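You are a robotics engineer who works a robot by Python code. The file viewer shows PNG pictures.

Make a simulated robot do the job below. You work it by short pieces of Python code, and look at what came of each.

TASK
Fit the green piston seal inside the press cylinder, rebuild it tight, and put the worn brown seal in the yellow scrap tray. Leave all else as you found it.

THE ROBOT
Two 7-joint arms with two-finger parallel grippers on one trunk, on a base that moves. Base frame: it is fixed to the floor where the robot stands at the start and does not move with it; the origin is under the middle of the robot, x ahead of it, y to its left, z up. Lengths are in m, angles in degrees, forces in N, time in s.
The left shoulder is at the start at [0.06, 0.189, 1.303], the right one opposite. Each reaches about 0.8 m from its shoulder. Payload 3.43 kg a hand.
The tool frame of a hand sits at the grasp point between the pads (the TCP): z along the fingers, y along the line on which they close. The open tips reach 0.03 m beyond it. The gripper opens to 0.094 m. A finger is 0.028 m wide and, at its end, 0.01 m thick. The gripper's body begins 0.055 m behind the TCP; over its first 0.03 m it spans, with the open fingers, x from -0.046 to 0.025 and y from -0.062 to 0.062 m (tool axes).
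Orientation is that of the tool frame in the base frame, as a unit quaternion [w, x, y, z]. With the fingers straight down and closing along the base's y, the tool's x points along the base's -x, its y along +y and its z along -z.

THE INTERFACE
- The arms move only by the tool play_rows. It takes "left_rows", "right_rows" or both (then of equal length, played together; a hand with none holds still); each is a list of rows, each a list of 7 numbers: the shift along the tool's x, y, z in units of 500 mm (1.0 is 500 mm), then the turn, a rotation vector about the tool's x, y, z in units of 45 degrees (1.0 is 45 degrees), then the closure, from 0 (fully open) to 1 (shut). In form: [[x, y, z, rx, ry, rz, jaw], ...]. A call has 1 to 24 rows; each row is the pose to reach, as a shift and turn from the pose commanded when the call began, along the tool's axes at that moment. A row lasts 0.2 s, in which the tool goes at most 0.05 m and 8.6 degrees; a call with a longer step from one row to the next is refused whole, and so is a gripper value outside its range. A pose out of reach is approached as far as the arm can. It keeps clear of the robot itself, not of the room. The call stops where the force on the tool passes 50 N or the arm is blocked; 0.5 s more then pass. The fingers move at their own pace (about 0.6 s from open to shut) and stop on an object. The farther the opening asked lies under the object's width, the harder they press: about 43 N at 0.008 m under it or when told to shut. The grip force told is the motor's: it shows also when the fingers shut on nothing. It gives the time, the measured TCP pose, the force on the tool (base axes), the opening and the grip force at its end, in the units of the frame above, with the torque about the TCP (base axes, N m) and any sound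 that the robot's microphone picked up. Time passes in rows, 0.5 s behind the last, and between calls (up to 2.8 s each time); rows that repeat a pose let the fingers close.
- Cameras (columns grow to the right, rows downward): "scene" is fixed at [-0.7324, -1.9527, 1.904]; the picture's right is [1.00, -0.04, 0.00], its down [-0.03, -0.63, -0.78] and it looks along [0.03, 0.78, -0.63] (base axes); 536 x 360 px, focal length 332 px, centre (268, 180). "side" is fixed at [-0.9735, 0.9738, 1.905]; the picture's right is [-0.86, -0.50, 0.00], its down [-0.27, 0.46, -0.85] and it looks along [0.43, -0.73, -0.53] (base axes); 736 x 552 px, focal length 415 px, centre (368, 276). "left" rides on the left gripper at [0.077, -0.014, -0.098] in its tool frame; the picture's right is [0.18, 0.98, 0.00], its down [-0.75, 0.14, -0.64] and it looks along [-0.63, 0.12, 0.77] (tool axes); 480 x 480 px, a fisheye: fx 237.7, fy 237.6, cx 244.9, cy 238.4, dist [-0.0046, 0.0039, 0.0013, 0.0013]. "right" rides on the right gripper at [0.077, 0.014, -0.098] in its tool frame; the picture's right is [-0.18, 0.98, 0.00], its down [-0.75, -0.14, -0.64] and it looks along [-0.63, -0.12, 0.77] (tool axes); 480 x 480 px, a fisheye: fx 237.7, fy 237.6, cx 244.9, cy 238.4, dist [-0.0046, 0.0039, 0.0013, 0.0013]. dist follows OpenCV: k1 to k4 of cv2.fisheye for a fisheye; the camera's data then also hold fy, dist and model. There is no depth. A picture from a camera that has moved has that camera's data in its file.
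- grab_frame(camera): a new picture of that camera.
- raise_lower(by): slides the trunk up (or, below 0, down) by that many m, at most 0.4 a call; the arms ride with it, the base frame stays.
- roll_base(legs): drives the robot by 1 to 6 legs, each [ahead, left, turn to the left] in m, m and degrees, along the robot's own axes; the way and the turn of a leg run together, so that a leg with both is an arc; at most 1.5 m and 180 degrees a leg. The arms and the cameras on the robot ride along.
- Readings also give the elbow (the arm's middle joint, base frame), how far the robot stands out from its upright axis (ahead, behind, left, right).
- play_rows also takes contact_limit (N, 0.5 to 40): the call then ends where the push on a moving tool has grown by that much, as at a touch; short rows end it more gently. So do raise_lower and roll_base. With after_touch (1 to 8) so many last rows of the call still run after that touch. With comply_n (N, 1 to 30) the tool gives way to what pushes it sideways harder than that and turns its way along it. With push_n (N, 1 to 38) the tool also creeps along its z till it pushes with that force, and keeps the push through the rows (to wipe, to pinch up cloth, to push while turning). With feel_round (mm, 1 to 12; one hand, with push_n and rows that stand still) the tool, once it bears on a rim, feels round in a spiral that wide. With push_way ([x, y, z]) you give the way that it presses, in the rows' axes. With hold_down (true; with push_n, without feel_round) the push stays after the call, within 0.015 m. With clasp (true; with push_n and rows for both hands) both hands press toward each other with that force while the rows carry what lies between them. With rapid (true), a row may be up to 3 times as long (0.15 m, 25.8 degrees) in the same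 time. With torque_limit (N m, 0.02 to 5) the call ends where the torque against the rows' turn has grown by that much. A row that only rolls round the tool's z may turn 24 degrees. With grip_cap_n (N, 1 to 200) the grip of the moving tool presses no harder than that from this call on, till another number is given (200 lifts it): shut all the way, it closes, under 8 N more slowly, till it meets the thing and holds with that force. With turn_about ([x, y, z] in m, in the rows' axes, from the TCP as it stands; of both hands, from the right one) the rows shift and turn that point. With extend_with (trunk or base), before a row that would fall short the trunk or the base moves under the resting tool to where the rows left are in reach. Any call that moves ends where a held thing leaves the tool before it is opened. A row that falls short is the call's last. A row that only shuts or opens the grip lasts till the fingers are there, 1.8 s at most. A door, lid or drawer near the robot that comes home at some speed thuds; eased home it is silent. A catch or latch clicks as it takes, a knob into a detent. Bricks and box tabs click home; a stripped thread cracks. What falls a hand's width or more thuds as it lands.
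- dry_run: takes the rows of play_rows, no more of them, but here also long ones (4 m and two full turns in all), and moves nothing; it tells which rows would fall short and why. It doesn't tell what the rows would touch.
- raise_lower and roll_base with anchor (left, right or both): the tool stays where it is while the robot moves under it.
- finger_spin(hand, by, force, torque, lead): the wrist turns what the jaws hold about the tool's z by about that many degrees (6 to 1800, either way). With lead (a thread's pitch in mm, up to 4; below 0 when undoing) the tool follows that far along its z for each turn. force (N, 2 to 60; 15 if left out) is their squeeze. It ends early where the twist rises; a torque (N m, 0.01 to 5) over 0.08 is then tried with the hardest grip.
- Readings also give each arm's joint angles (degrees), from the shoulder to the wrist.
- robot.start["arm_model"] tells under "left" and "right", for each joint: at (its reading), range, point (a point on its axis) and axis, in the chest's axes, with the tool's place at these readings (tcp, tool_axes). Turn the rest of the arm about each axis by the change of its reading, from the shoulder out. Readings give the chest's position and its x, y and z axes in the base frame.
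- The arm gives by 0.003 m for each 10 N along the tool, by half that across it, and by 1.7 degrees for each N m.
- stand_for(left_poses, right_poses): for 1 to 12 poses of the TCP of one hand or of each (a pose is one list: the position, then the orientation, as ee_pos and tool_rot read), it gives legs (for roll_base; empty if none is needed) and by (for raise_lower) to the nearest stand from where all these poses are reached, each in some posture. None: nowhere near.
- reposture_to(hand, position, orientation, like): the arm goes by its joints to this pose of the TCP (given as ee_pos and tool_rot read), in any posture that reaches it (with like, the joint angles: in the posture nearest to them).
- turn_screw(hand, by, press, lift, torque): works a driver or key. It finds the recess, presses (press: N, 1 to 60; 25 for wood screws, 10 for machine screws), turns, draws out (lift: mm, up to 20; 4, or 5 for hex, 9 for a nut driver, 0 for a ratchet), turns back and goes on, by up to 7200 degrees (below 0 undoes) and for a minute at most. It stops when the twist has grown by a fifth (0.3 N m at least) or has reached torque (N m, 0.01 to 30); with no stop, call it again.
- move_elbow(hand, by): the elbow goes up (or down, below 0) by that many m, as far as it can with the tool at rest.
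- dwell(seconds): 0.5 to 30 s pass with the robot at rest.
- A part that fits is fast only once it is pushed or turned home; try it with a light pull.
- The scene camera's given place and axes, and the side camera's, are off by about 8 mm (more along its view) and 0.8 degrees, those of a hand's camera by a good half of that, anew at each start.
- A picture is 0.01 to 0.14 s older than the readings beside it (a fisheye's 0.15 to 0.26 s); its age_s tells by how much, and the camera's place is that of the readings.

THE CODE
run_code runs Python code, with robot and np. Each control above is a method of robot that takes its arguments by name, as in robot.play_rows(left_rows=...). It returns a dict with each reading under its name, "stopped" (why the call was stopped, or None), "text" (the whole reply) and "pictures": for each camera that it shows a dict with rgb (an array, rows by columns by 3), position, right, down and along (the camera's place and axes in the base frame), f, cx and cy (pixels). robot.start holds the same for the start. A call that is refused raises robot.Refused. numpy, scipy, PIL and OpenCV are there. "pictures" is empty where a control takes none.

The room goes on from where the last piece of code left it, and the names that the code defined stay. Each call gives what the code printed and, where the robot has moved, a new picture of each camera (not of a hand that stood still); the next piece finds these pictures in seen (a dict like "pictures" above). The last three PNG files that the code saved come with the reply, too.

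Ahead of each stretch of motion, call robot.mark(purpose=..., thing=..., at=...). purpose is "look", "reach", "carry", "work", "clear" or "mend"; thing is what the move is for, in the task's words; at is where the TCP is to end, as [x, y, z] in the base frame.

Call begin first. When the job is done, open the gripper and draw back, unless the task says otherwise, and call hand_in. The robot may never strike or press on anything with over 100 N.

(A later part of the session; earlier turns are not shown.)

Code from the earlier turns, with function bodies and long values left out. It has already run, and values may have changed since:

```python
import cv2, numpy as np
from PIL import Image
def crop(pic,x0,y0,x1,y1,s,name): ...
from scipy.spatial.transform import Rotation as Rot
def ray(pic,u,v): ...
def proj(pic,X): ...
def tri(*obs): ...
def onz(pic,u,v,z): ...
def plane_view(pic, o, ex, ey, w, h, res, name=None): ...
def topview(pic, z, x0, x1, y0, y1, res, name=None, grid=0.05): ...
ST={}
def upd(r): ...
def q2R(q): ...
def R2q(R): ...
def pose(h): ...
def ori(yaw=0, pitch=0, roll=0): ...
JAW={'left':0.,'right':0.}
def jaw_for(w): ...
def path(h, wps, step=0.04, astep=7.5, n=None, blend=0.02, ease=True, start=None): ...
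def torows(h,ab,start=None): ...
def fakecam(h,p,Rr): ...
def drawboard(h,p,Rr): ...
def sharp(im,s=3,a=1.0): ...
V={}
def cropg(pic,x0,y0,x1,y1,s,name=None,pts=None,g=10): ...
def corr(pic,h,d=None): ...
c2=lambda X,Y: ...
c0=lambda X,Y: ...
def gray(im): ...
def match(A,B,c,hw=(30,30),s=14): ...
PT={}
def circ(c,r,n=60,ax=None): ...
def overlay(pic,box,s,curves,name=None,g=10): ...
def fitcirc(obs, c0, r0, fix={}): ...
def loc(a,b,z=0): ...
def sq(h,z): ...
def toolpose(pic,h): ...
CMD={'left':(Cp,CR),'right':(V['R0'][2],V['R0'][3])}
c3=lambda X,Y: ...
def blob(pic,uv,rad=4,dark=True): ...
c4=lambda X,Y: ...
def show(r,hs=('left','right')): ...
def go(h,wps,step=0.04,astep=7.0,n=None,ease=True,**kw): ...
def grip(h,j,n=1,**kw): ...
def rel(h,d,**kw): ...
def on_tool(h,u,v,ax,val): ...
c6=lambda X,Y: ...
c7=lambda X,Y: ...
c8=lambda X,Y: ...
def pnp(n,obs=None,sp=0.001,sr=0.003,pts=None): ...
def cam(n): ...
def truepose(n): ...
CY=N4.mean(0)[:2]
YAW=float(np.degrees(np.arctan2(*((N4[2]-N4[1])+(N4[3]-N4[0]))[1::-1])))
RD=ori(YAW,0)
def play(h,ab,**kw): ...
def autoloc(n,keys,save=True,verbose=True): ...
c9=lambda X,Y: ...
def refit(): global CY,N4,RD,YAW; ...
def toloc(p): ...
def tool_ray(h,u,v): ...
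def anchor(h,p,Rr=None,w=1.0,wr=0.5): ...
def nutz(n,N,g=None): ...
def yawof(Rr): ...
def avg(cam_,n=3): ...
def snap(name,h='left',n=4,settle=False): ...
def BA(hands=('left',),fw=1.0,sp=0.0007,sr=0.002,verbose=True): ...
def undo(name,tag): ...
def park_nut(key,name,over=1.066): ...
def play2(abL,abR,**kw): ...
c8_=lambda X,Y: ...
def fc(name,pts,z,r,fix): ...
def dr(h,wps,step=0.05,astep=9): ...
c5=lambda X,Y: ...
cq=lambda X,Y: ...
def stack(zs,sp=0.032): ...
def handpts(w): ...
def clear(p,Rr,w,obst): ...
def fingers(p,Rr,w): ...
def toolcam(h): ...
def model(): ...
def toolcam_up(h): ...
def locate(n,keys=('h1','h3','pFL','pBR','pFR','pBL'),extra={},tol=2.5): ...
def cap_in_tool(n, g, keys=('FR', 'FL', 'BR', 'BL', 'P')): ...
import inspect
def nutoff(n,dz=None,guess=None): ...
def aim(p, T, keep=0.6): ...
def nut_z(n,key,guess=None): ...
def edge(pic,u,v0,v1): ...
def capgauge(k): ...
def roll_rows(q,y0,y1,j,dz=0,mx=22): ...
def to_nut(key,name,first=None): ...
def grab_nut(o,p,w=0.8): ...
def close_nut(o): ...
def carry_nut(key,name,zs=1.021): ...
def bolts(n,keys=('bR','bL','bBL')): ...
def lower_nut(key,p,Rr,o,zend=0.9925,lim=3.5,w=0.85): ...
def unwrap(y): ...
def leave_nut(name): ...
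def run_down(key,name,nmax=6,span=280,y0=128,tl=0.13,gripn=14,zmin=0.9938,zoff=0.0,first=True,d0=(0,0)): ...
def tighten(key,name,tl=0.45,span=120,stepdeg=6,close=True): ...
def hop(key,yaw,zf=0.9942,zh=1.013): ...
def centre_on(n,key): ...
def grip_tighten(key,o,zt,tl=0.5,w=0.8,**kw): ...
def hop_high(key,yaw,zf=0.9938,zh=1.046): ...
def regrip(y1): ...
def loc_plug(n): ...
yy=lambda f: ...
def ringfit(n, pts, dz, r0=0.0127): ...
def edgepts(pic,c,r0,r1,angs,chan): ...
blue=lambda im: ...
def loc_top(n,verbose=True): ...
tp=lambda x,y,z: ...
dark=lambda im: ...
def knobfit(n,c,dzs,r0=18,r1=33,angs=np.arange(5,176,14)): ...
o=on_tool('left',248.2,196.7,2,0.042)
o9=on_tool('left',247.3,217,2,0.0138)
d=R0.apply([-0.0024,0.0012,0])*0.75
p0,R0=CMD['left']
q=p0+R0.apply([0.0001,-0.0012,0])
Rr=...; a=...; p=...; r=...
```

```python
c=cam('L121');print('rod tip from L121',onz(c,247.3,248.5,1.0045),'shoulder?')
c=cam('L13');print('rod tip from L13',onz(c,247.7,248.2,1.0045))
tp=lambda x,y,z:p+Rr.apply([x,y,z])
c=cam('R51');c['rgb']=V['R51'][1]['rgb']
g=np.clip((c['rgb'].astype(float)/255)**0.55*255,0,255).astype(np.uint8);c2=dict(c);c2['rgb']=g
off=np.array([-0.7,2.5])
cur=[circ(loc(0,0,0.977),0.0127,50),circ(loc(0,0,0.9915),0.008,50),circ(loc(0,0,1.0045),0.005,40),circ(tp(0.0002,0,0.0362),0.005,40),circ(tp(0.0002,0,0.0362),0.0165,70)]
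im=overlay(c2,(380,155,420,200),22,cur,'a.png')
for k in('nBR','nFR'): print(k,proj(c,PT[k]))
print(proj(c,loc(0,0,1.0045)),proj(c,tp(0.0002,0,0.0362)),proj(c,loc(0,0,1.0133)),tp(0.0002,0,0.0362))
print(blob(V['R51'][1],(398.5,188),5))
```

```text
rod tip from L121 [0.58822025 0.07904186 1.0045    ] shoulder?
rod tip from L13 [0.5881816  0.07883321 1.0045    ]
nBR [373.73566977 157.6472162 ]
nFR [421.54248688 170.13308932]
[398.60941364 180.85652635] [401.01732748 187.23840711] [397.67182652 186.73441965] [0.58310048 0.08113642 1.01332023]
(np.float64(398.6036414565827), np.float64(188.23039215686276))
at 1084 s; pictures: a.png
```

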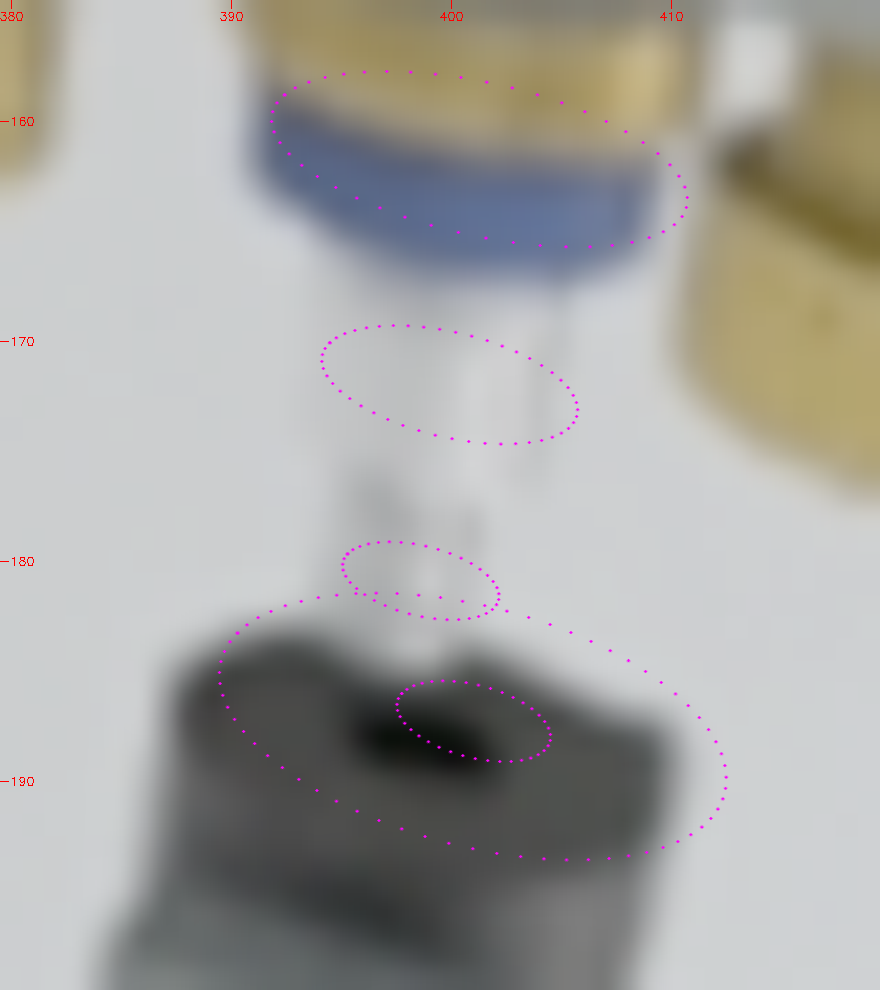

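```python
p0,R0=CMD['left']
r=go('left',[(p0+[0.0029,-0.0018,-0.0045],R0)],n=2,ease=False)
a=snap('L126',settle=True);b=snap('R52','right',n=8)
p,Rr=loc_top('L126');tp=lambda x,y,z:p+Rr.apply([x,y,z])
c=cam('R52');g=np.clip((b['rgb'].astype(float)/255)**0.8*255,0,255).astype(np.uint8);c['rgb']=g
cur=[circ(loc(0,0,0.977),0.0127,50),circ(loc(0,0,0.9915),0.008,50),circ(tp(0.0002,0,0.0362),0.0165,70)]
overlay(c,(380,155,420,200),22,cur,'a.png')
print(tp(0.0002,0,0.0362),CY)
cropg(a,205,140,295,250,8,'b.png');
```

```text
left pos [0.5868 0.0788 1.0459] z [-0.004  0.    -1.   ] yaw -7.1 F [0.5, -0.1, -0.2] T [-0.03, -0.03, 0.0] w 0.0328 ff 42.9 q [-16.2, 29.3, 36.1, 87.4, -0.3, 27.2, 9.3]
  t 1085.2 | 
L126 true [0.5871 0.0795 1.0465] loc [-0.3  0.4] minus CMD mm [-2.2  0.8 -0. ] rot [0.04 0.13 0.22] res 0.94 ['nFL', 'nFR', 'bR', 'bL', 'h1', 'h2', 'h3']
[0.58684874 0.07952136 1.01029929] [0.58741243 0.07898927]
at 1086 s; pictures: scene, left, side, a.png, b.png
```

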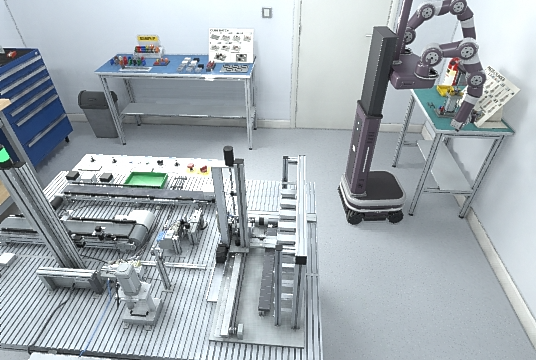

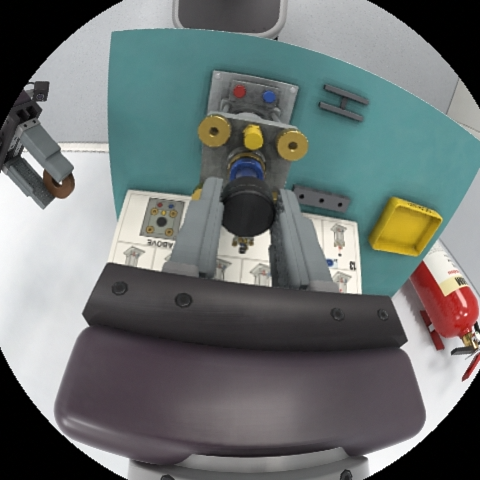

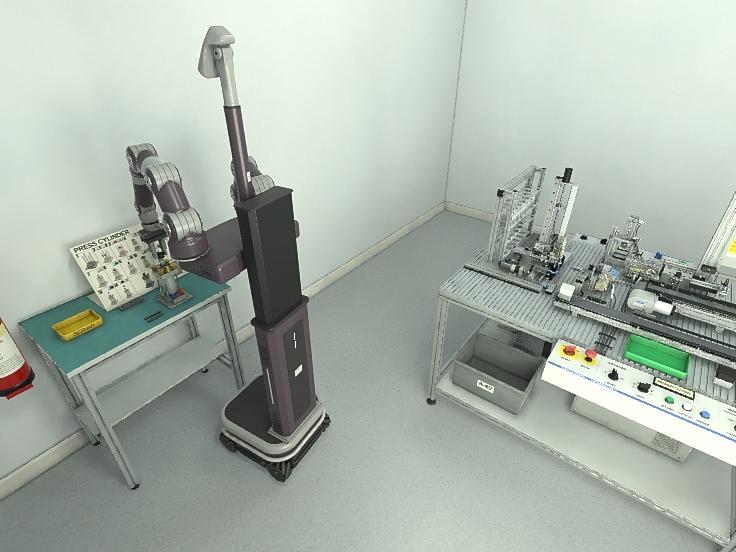

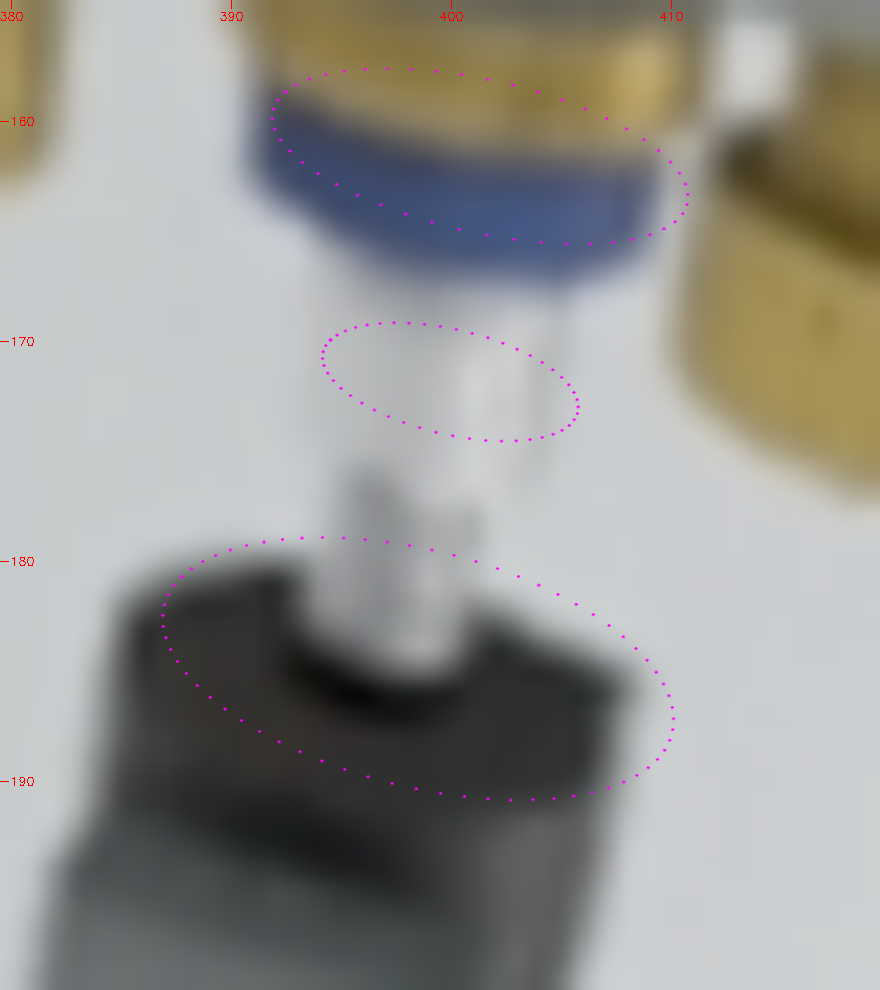

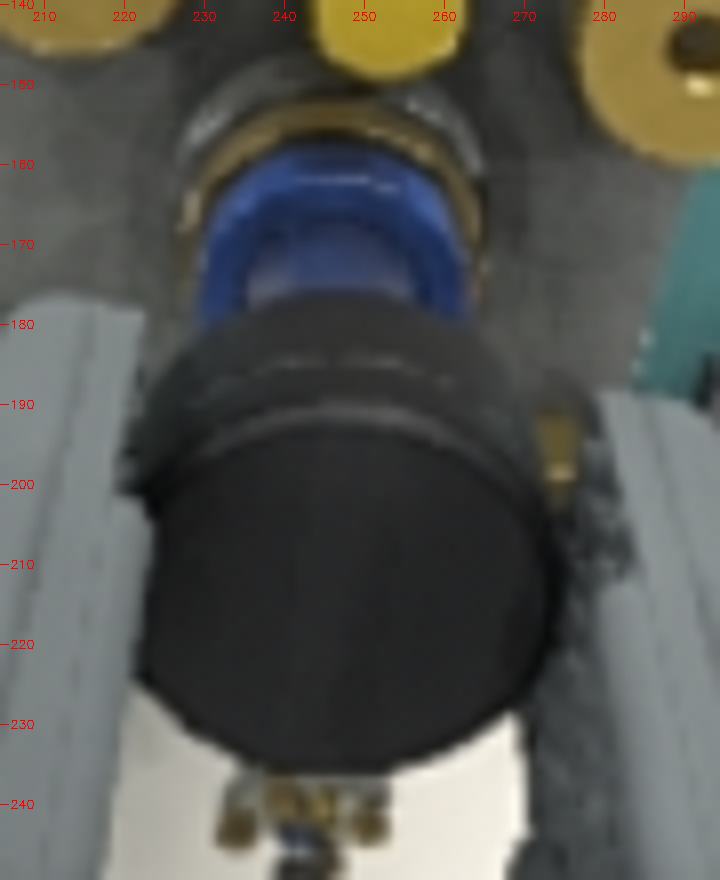

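```python
robot.mark(purpose='work',thing='black knob',at=[CY[0],CY[1],1.0285])
p0,R0=CMD['left']
ab=[(p0+[-0.0001,-0.0003,-0.002*i],R0,1.0) for i in range(1,14)]
r=play('left',ab,contact_limit=18);show(r,('left',))
a=snap('L127',settle=True);b=snap('R53','right',n=8);print(ST['left_wrist_force'],CMD['left'][0])
p,Rr=loc_top('L127')
cropg(b,375,150,425,205,16,'b.png')
Image.fromarray(np.hstack([cropg(x,205,140,295,250,8) for x in(a,V['L3'][1])])).save('a.png')
```

```text
left pos [0.5875 0.0789 1.0313] z [-0.004  0.002 -1.   ] yaw -7.2 F [-1.9, 0.3, 3.1] T [-0.02, 0.1, -0.02] w 0.0328 ff 42.9 q [-16.2, 31.9, 36.5, 85.7, -0.1, 26.1, 9.1]
  t 1088.7 | heard: snap ; stopped in row 13 (left hand): the force on the tool changed by as much as was asked; the commanded pose now lies on the row's line, as far along as the tool got
[-1.6, -0.1, 3.4] [0.58921243 0.07838927 1.0313    ]
L127 true [0.5881 0.079  1.0303] loc [0.7 0. ] minus CMD mm [-1.1  0.6 -1. ] rot [0.09 0.27 0.15] res 0.22 ['nFL', 'nFR', 'bR', 'bL', 'h1', 'h2', 'h3']
at 1089 s; pictures: scene, left, side, b.png, a.png
```

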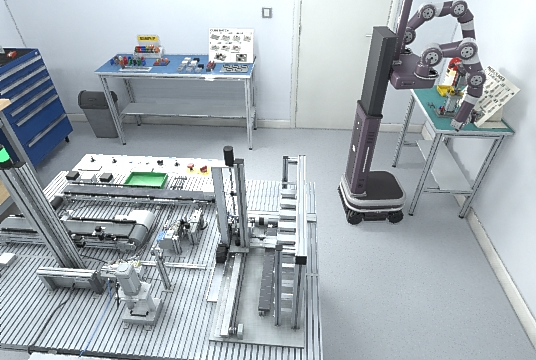

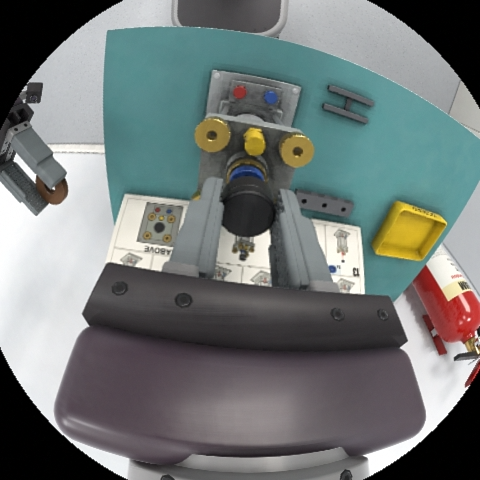

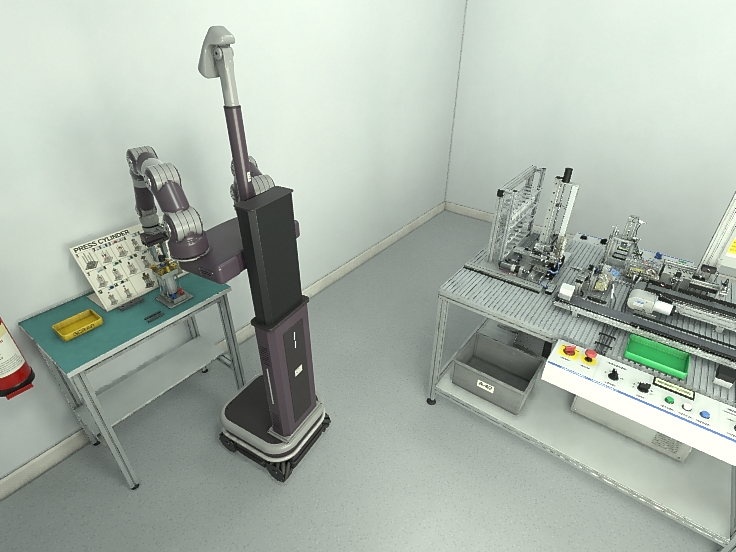

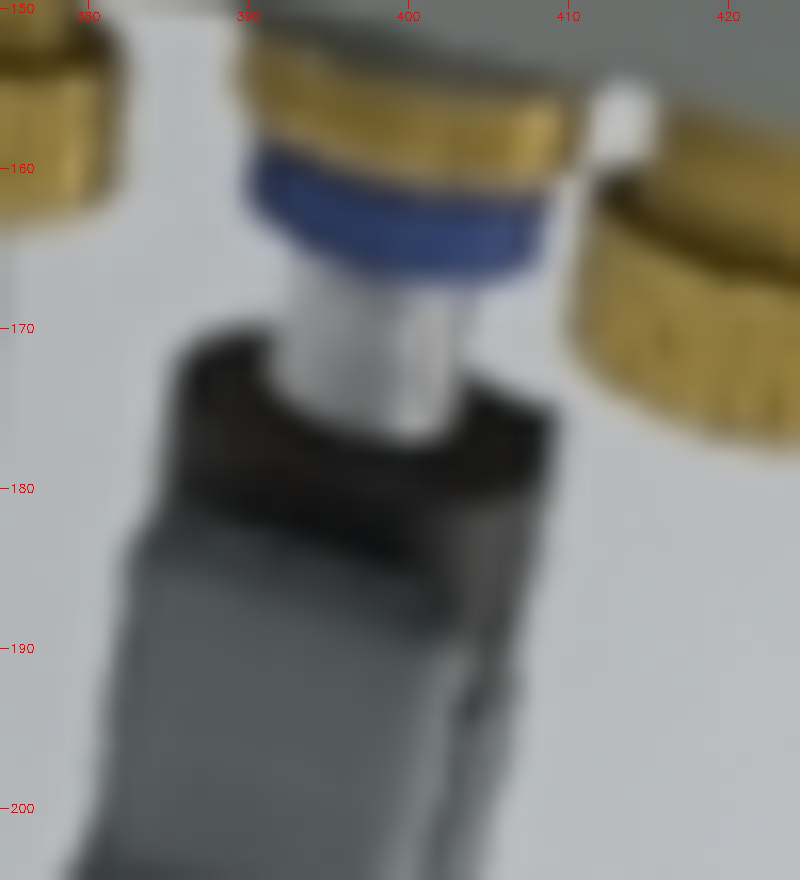

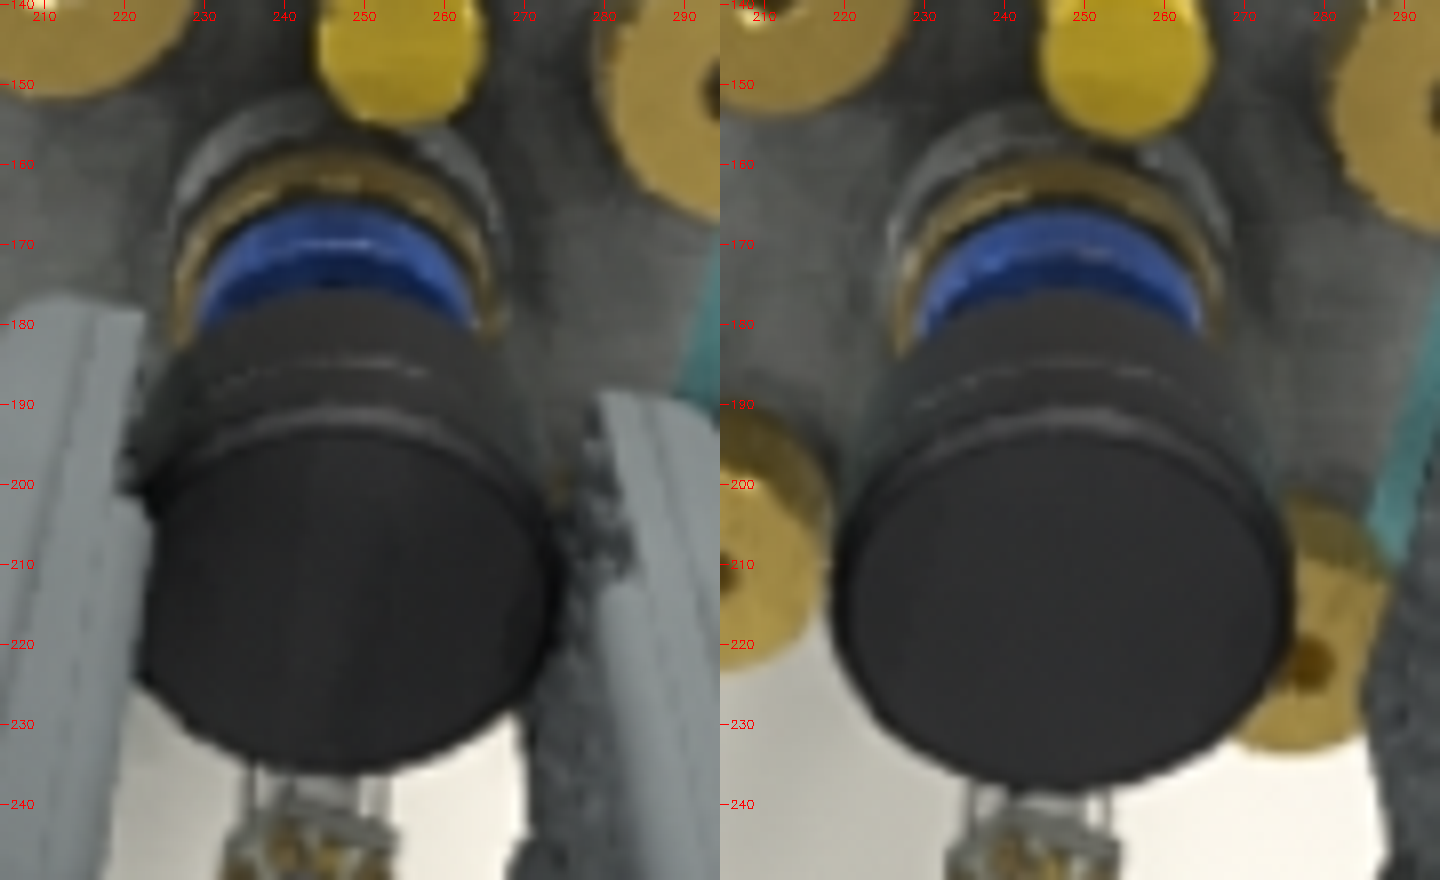

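```python
p0,R0=CMD['left'];KS=p0.copy()
ab=[(p0+[-0.0002,0,0.0006*i],R0,1.0) for i in (1,2,3,4,5)]+[(p0+[-0.0002,0,0.003],R0,1.0)]
r=play('left',ab);show(r,('left',))
a=snap('L128');b=snap('R54','right',n=8);p,Rr=loc_top('L128')
Image.fromarray(np.hstack([cropg(x,375,150,425,205,14) for x in(V['R53'][1],b)])).save('b.png')
```

```text
left pos [0.5867 0.0795 1.0343] z [-0.002  0.    -1.   ] yaw -7.2 F [0.3, -1.1, -4.0] T [-0.09, 0.02, -0.02] w 0.0328 ff 42.9 q [-16.2, 31.2, 36.6, 86.3, 0.0, 25.9, 9.0]
  t 1090.5 | 
L128 true [0.5876 0.0796 1.0318] loc [0.1 0.6] minus CMD mm [-1.4  1.2 -2.5] rot [0.   0.2  0.16] res 0.59 ['nFL', 'nFR', 'bR', 'bL', 'h1', 'h2', 'h3']
at 1091 s; pictures: scene, side, b.png
```

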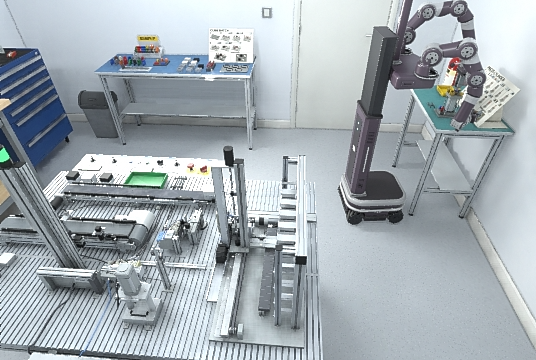

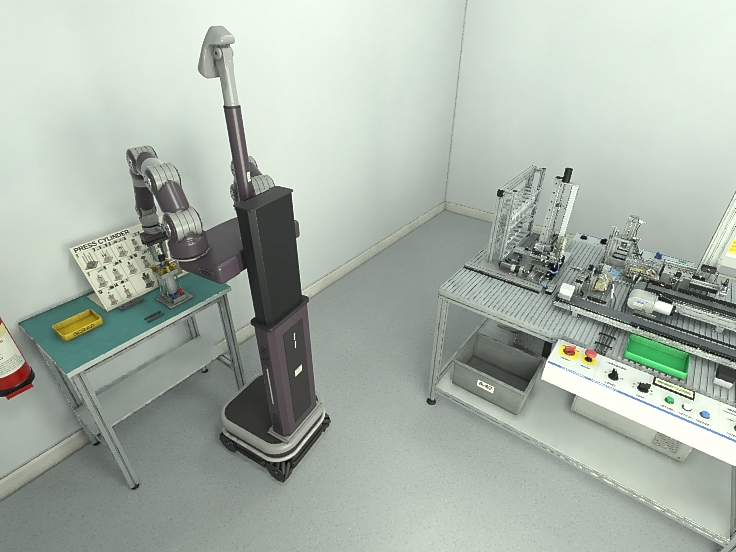

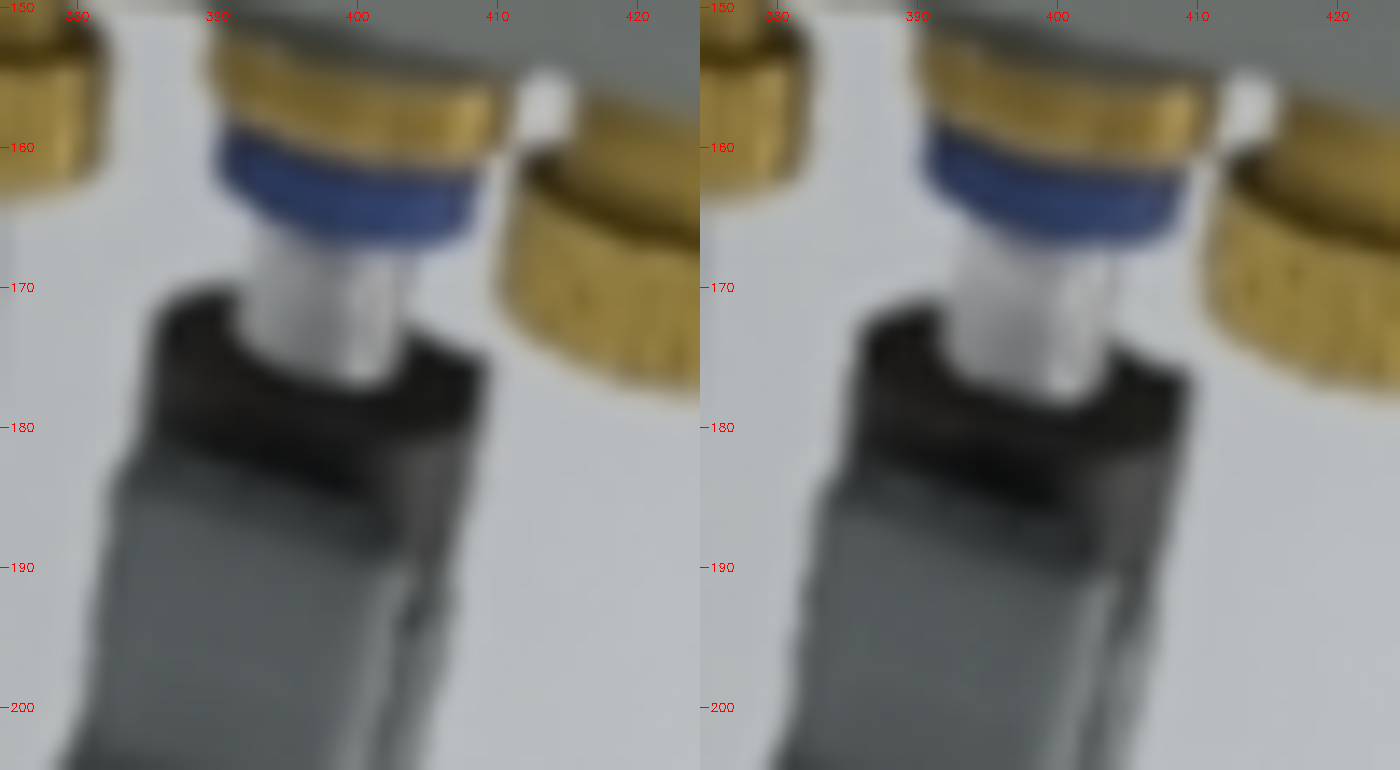

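```python
p0,R0=CMD['left']
robot.mark(purpose='clear',thing='black knob',at=[CY[0],CY[1],1.06])
j=jaw_for(0.062)
r=play('left',[(KS+[-0.0002,0,0.001],R0,1.0),(KS+[-0.0002,0,-0.0003],R0,1.0),(KS+[-0.0002,0,-0.0003],R0,jaw_for(0.045))]);show(r,('left',))
q=CMD['left'][0];S=np.array([0.6086,-0.150]);RS=ori(YAW-45)
robot.mark(purpose='reach',thing='worn brown seal',at=[S[0],S[1],0.955])
yy=lambda f:ori(YAW-45*f)
wp=[(q+[0,0,0.028],yy(0.03),j),([0.59,0.05,1.072],yy(0.15),j),([0.60,-0.07,1.06],yy(0.65),j),([S[0],S[1]+0.008,1.03],yy(0.95),j),([S[0],S[1],1.0],RS,j)]
ab=path('left',wp,step=0.036,astep=7.6,start=CMD['left'])
t=robot.dry_run(left_rows=torows('left',ab+[(np.r_[S,0.955],RS,j)],CMD['left']))['text'];print(len(ab),t)
if 'every row is in reach' in t:
    r=play('left',ab);show(r)
    a=snap('L129',settle=True);b=snap('R55','right')
    cropg(a,130,60,370,300,4,'a.png');cropg(b,150,110,330,290,5,'b.png')
```

```text
left pos [0.5859 0.0799 1.0306] z [-0.004  0.002 -1.   ] yaw -7.2 F [-0.4, -0.1, -0.7] T [0.01, 0.0, -0.05] w 0.0449 ff 0.1 q [-16.2, 31.7, 36.6, 86.0, -0.1, 25.8, 9.1]
  t 1091.7 | 
10 every row is in reach
left pos [ 0.6085 -0.1492  0.9999] z [-0.004  0.006 -1.   ] yaw -52.3 F [0.1, 0.0, -0.5] T [0.02, 0.02, 0.0] w 0.0618 ff 0.1 q [-40.3, 61.9, 19.4, 52.6, -0.1, 46.4, -11.9]
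right pos [ 0.593  -0.1628  0.9411] z [ 0.787  0.616 -0.004] yaw 38.0 F [0.5, 0.2, -0.5] T [-0.01, -0.02, 0.01] w 0.0467 ff 17.0 q [24.3, 72.7, 61.7, 52.8, -62.3, -93.2, -6.5]
  t 1094.1 |
at 1095 s; pictures: scene, left, side, a.png, b.png
```

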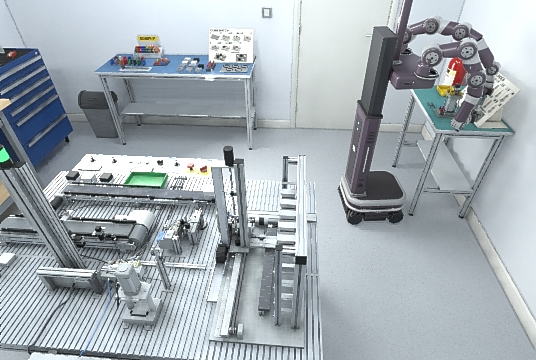

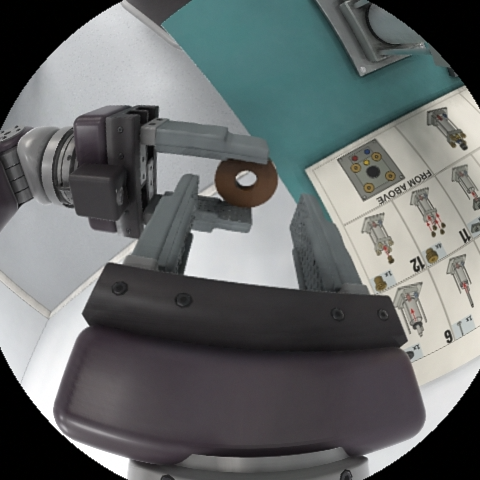

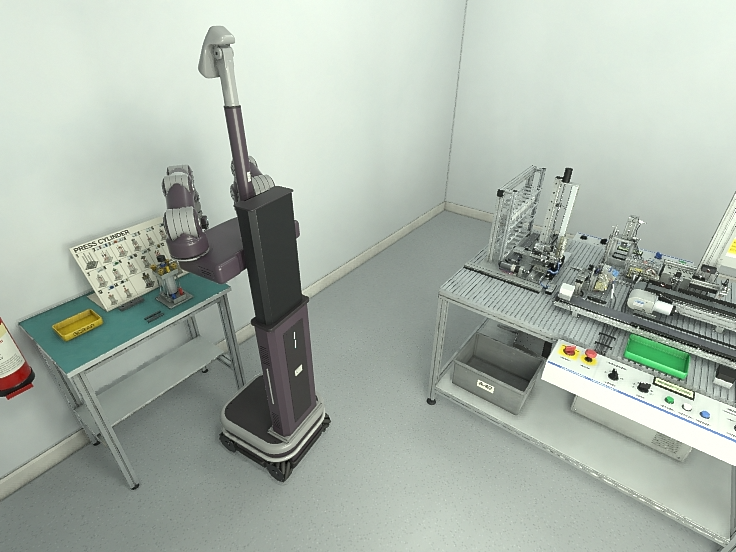

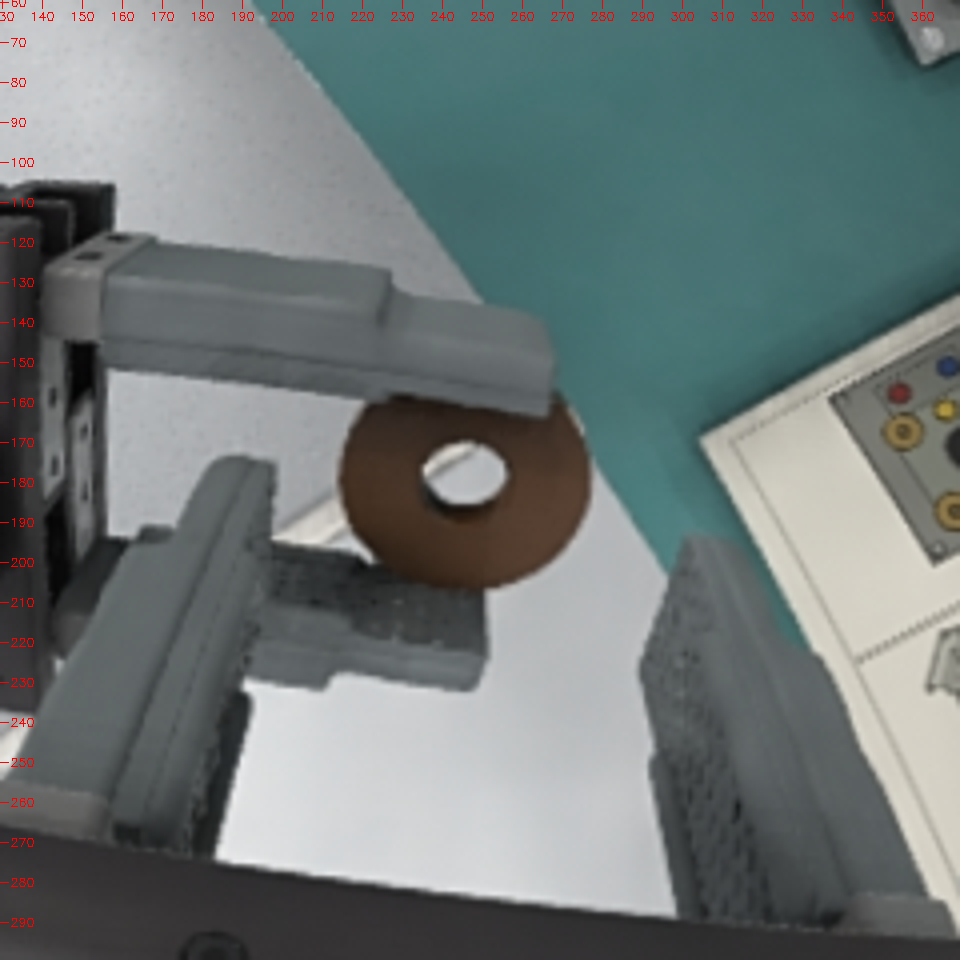

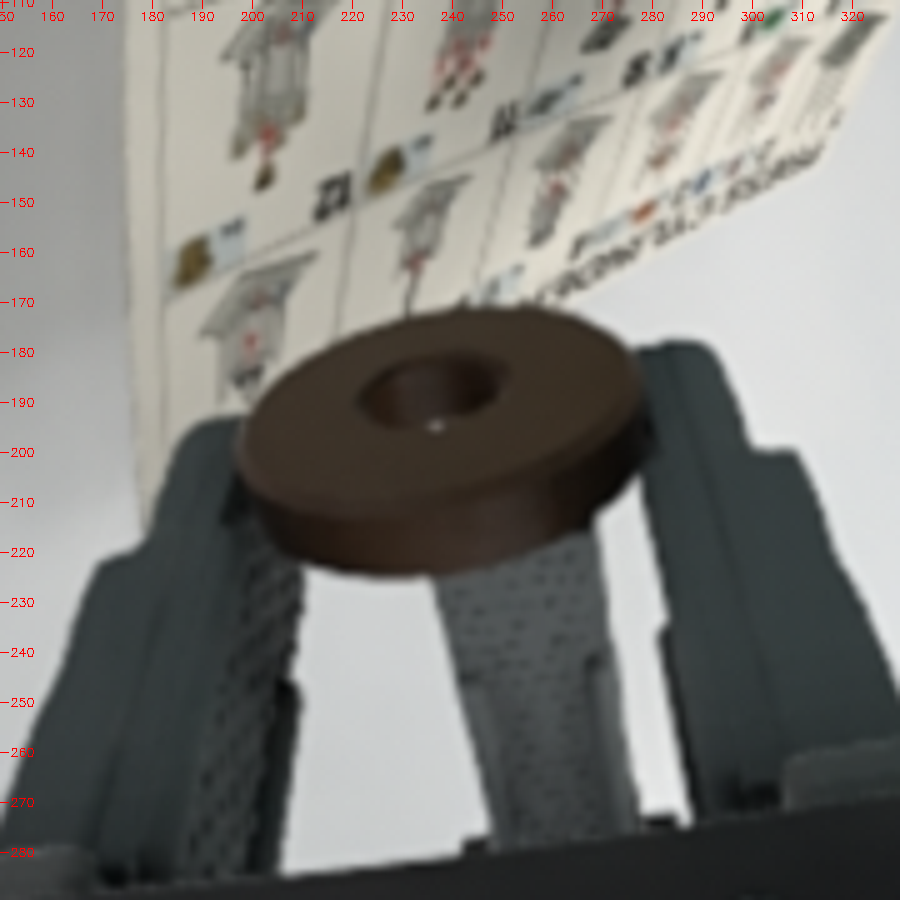

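```python
brown=lambda im:im[...,0]-im[...,2]
e=edgepts(V['L129'][1],(246,179),24,38,[-20,-10,0,10,25,40,55,70,85,100,115,130,150,165,180,195],brown)
for dz in(0.066,0.069,0.072): print(dz,ringfit('L129',e,dz,0.0245))
# right fingers' top inner edges in the left tool frame
for uv in[(266,163),(157,151),(249,223),(195,222)]:
    print(uv,np.round(on_tool('left',*uv,2,0.046)*1000,1))
for n in('L96','L116','L119'):
    Image.fromarray(V[n][1]['rgb']).save(n+'.png') if False else None
cropg(V['L119'][1],355,175,450,260,9,'a.png');cropg(V['L96'][1],0,0,210,250,4,'b.png');
```

```text
0.066 (array([-2.06367957, -0.35823835, 23.86278631]), np.float64(0.3521580778311148))
0.069 (array([-3.47334075, -0.08971019, 24.30149882]), np.float64(0.3586318577986705))
0.072 (array([-4.88299982,  0.178818  , 24.74021206]), np.float64(0.3651069132160102))
(266, 163) [22.1  8.1 46. ]
(157, 151) [ 20. -63.  46.]
(249, 223) [-26.5   6.4  46. ]
(195, 222) [-32.7 -33.7  46. ]
at 1095 s; pictures: a.png, b.png
```

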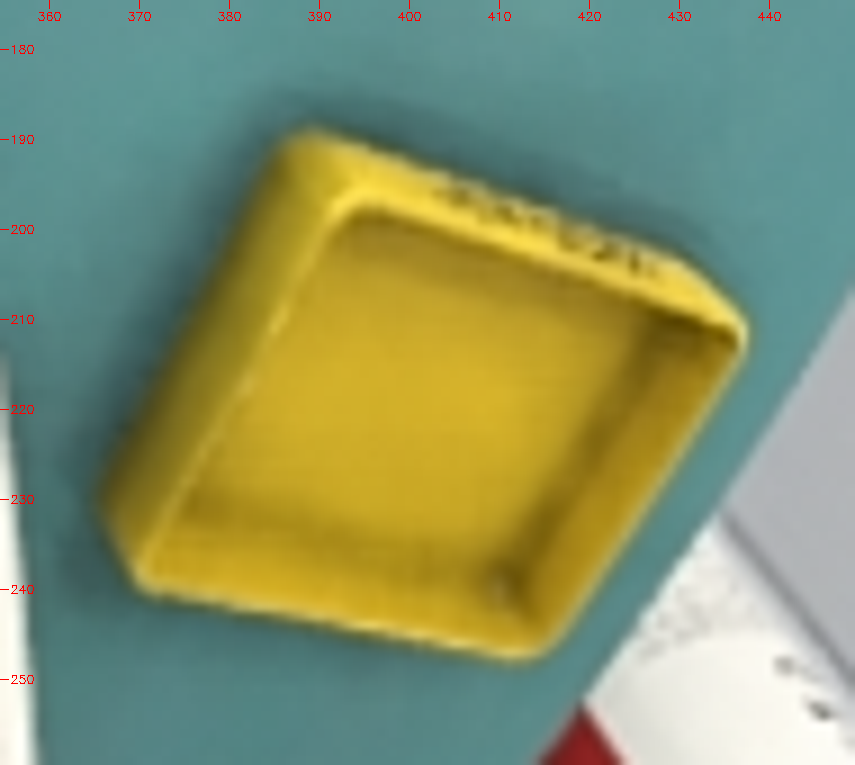

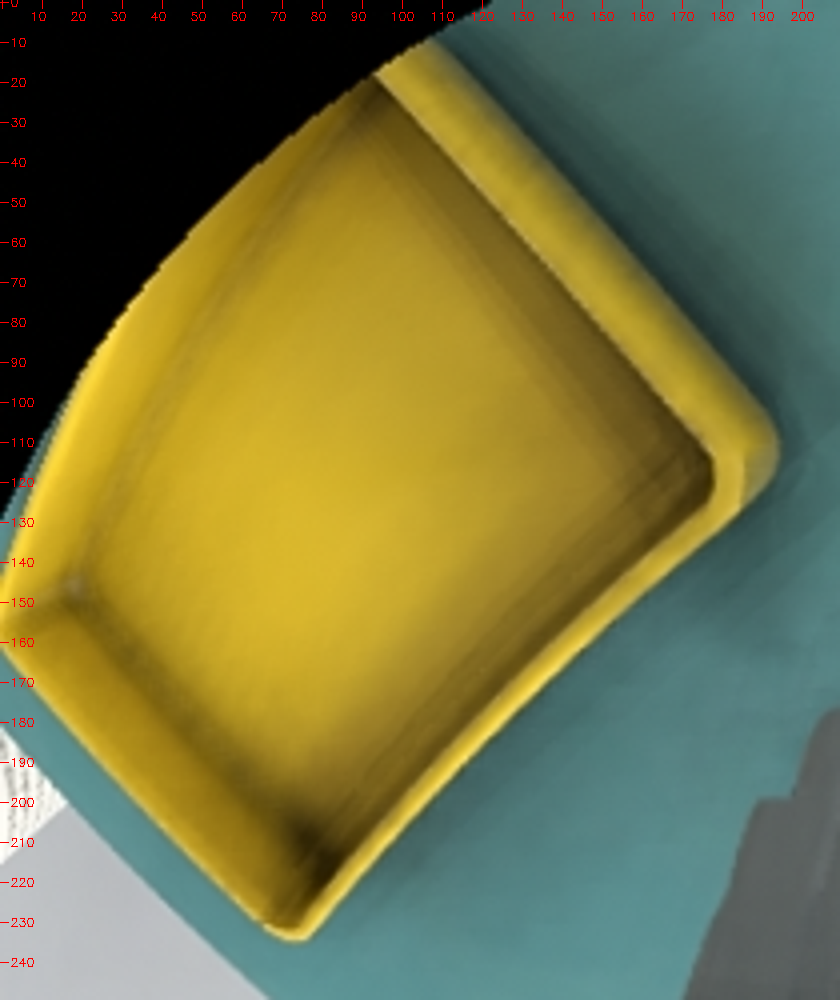

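```python
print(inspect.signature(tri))
c1,c2=cam('L119'),cam('L96')
for u1,u2 in[((393,196.5),(180,117)),((437,211.5),(73,234)),((414,247),(0,156))]:
    o1,d1=c1['position'],ray(c1,*u1);o2,d2=c2['position'],ray(c2,*u2)
    d1=np.array(d1[-1] if isinstance(d1,tuple) else d1);d2=np.array(d2[-1] if isinstance(d2,tuple) else d2)
    t=np.linalg.lstsq(np.stack([d1,-d2],1),o2-o1,rcond=None)[0];X=(o1+t[0]*d1+o2+t[1]*d2)/2
    print(np.round(X,4),np.round(toloc(X)[:2],4),np.linalg.norm(o1+t[0]*d1-o2-t[1]*d2))
print(onz(c1,370,239,0.828))
p0,R0=CMD['left'];d=R0.apply([-0.003,0,0])
ab=[(p0+d*min(1,i/2)+[0,0,-0.045*f],R0,JAW['left']) for i,f in zip(range(1,7),(0.15,0.35,0.55,0.72,0.88,1.0))]
r=play('left',ab,contact_limit=4);show(r)
a=snap('L130',settle=True);b=snap('R56','right')
e=edgepts(a,(247,205),30,50,[-10,0,10,25,40,55,70,85,100,115,130,150,165,180],brown)
cropg(a,170,130,330,290,6,'a.png');cropg(b,150,110,330,290,5,'b.png');
```

```text
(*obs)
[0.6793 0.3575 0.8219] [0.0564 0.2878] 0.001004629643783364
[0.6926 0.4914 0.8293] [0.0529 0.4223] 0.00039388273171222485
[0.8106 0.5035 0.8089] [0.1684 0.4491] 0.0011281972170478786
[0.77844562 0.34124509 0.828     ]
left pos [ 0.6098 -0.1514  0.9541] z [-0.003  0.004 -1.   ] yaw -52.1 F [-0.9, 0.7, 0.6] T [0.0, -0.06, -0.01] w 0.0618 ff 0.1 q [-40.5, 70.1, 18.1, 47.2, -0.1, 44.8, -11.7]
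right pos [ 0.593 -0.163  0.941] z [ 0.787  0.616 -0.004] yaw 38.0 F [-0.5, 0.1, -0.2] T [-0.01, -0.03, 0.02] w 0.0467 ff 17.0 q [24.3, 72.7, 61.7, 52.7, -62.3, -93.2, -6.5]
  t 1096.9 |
at 1097 s; pictures: scene, left, side, a.png, b.png
```

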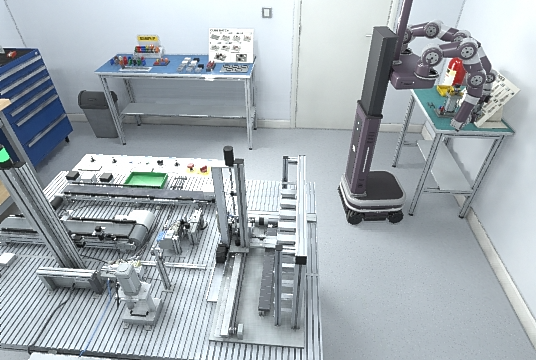

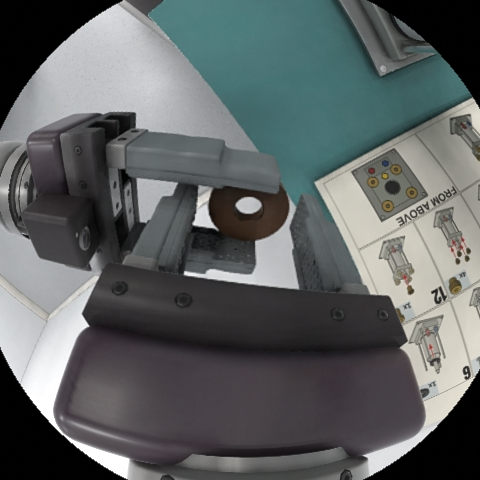

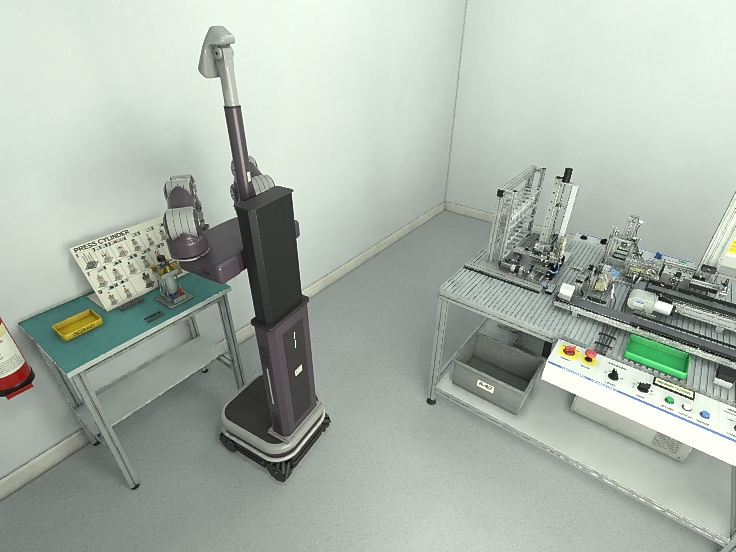

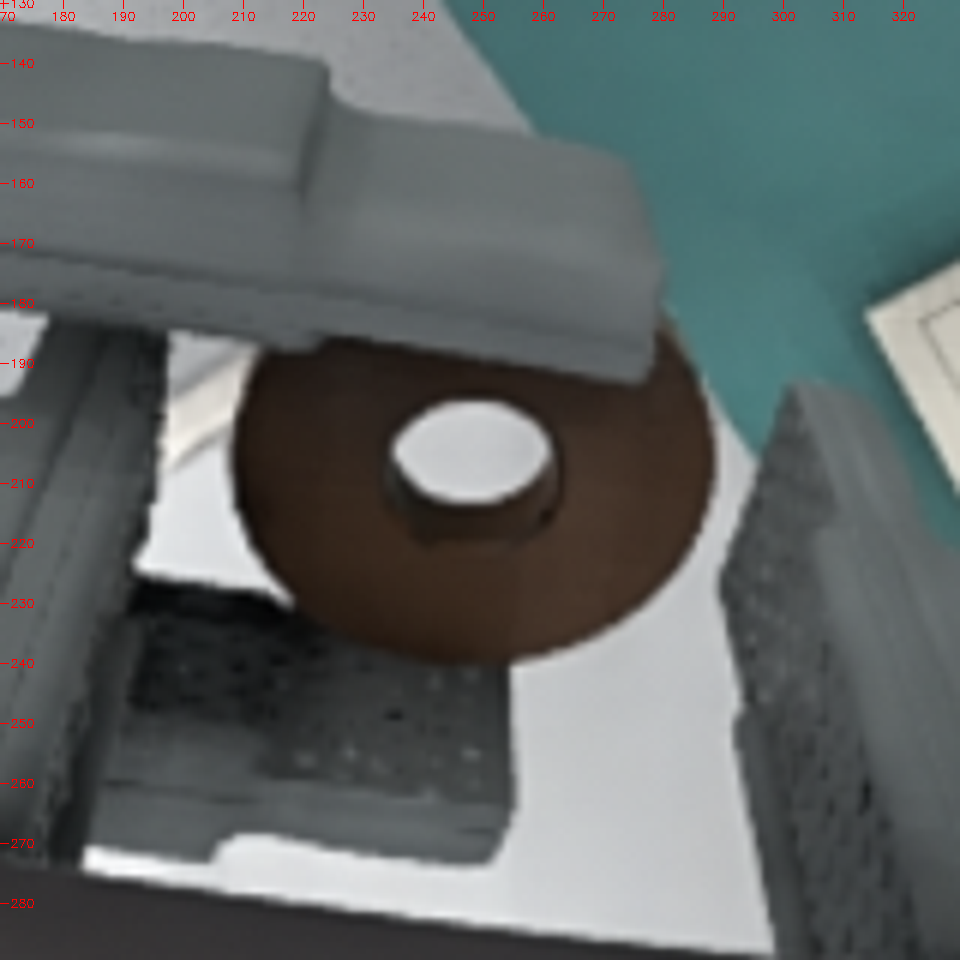

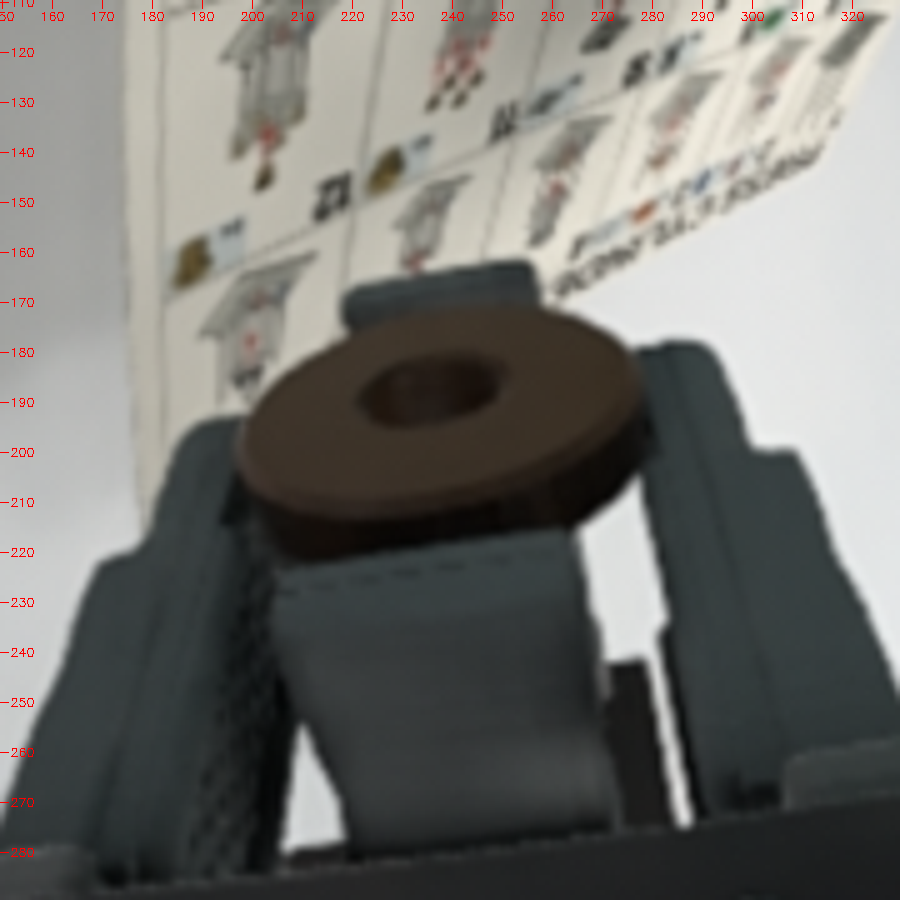

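```python
r=grip('left',1.0,grip_cap_n=18);show(r)
TT=loc(0.100,0.352,0.834);print(TT)
rad=np.arctan2(TT[1]-0.189,TT[0]-0.21);ax=np.array([np.sin(rad),-np.cos(rad),0])
for tilt in(0,6,10,15):
    Rt=Rot.from_rotvec(np.radians(tilt)*ax)*RD
    z=Rt.apply([0,0,1]);pt=TT+np.array([0,0,-0.028])-0.028*z
    print(tilt,np.round(z,3),dr('left',[([0.612,-0.14,1.07],RS),([0.65,0.12,1.08],ori(-25)),(pt+[-0.02,-0.01,0.12],Rt),(pt,Rt)]))
U=CMD['right'][1].apply([0,0,1]);pr=CMD['right'][0]
print(dr('right',[(pr-0.06*U,CMD['right'][1]),(pr-0.14*U+[0,0,0.06],CMD['right'][1])]))
```

```text
left pos [ 0.6102 -0.1516  0.954 ] z [ 0.002  0.004 -1.   ] yaw -52.1 F [0.2, 1.9, 0.2] T [0.16, -0.06, -0.03] w 0.0467 ff 16.3 q [-40.5, 70.0, 18.2, 47.2, -0.2, 44.5, -11.6]
  t 1098.5 | 
left pos [ 0.6102 -0.1516  0.954 ] z [ 0.002  0.004 -1.   ] yaw -52.1 F [0.2, 1.9, 0.2] T [0.16, -0.06, -0.03] w 0.0467 ff 16.3 q [-40.5, 70.0, 18.2, 47.2, -0.2, 44.5, -11.6]
right pos [ 0.5937 -0.1637  0.9412] z [ 0.789  0.614 -0.005] yaw 37.9 F [0.2, -1.3, 0.4] T [-0.13, 0.04, 0.01] w 0.0467 ff 17.1 q [24.4, 72.6, 61.7, 52.9, -62.4, -93.0, -6.7]
  t 1098.5 | 
[0.73058998 0.41574465 0.834     ]
0 [ 0.  0. -1.] (17, 'left hand would fall short: row 16, 17 (row 16: joint 6 at its end (1 is at the shoulder); short by 0.011 m and 0.0 degrees; no clear posture reaches the last pose from here; it does with the base 0.1 m ahead and 0.0 to the left; it does with the tool turned by [18.0, -24.0, 0.0] degrees about the base axes; with extend_with the robot looks for a place from which the rows are in reach)')
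6 [ 0.096  0.042 -0.995] (17, 'left hand would fall short: row 17 (row 17: the arm is stretched; short by 0.011 m and 0.0 degrees; the last pose is in reach with the trunk moved by -0.05 m; with extend_with the robot looks for a place from which the rows are in reach)')
10 [ 0.159  0.069 -0.985] (17, 'every row is in reach')
15 [ 0.237  0.103 -0.966] (17, 'every row is in reach')
(4, 'every row is in reach')
at 1099 s; pictures: scene, right, left, side
```

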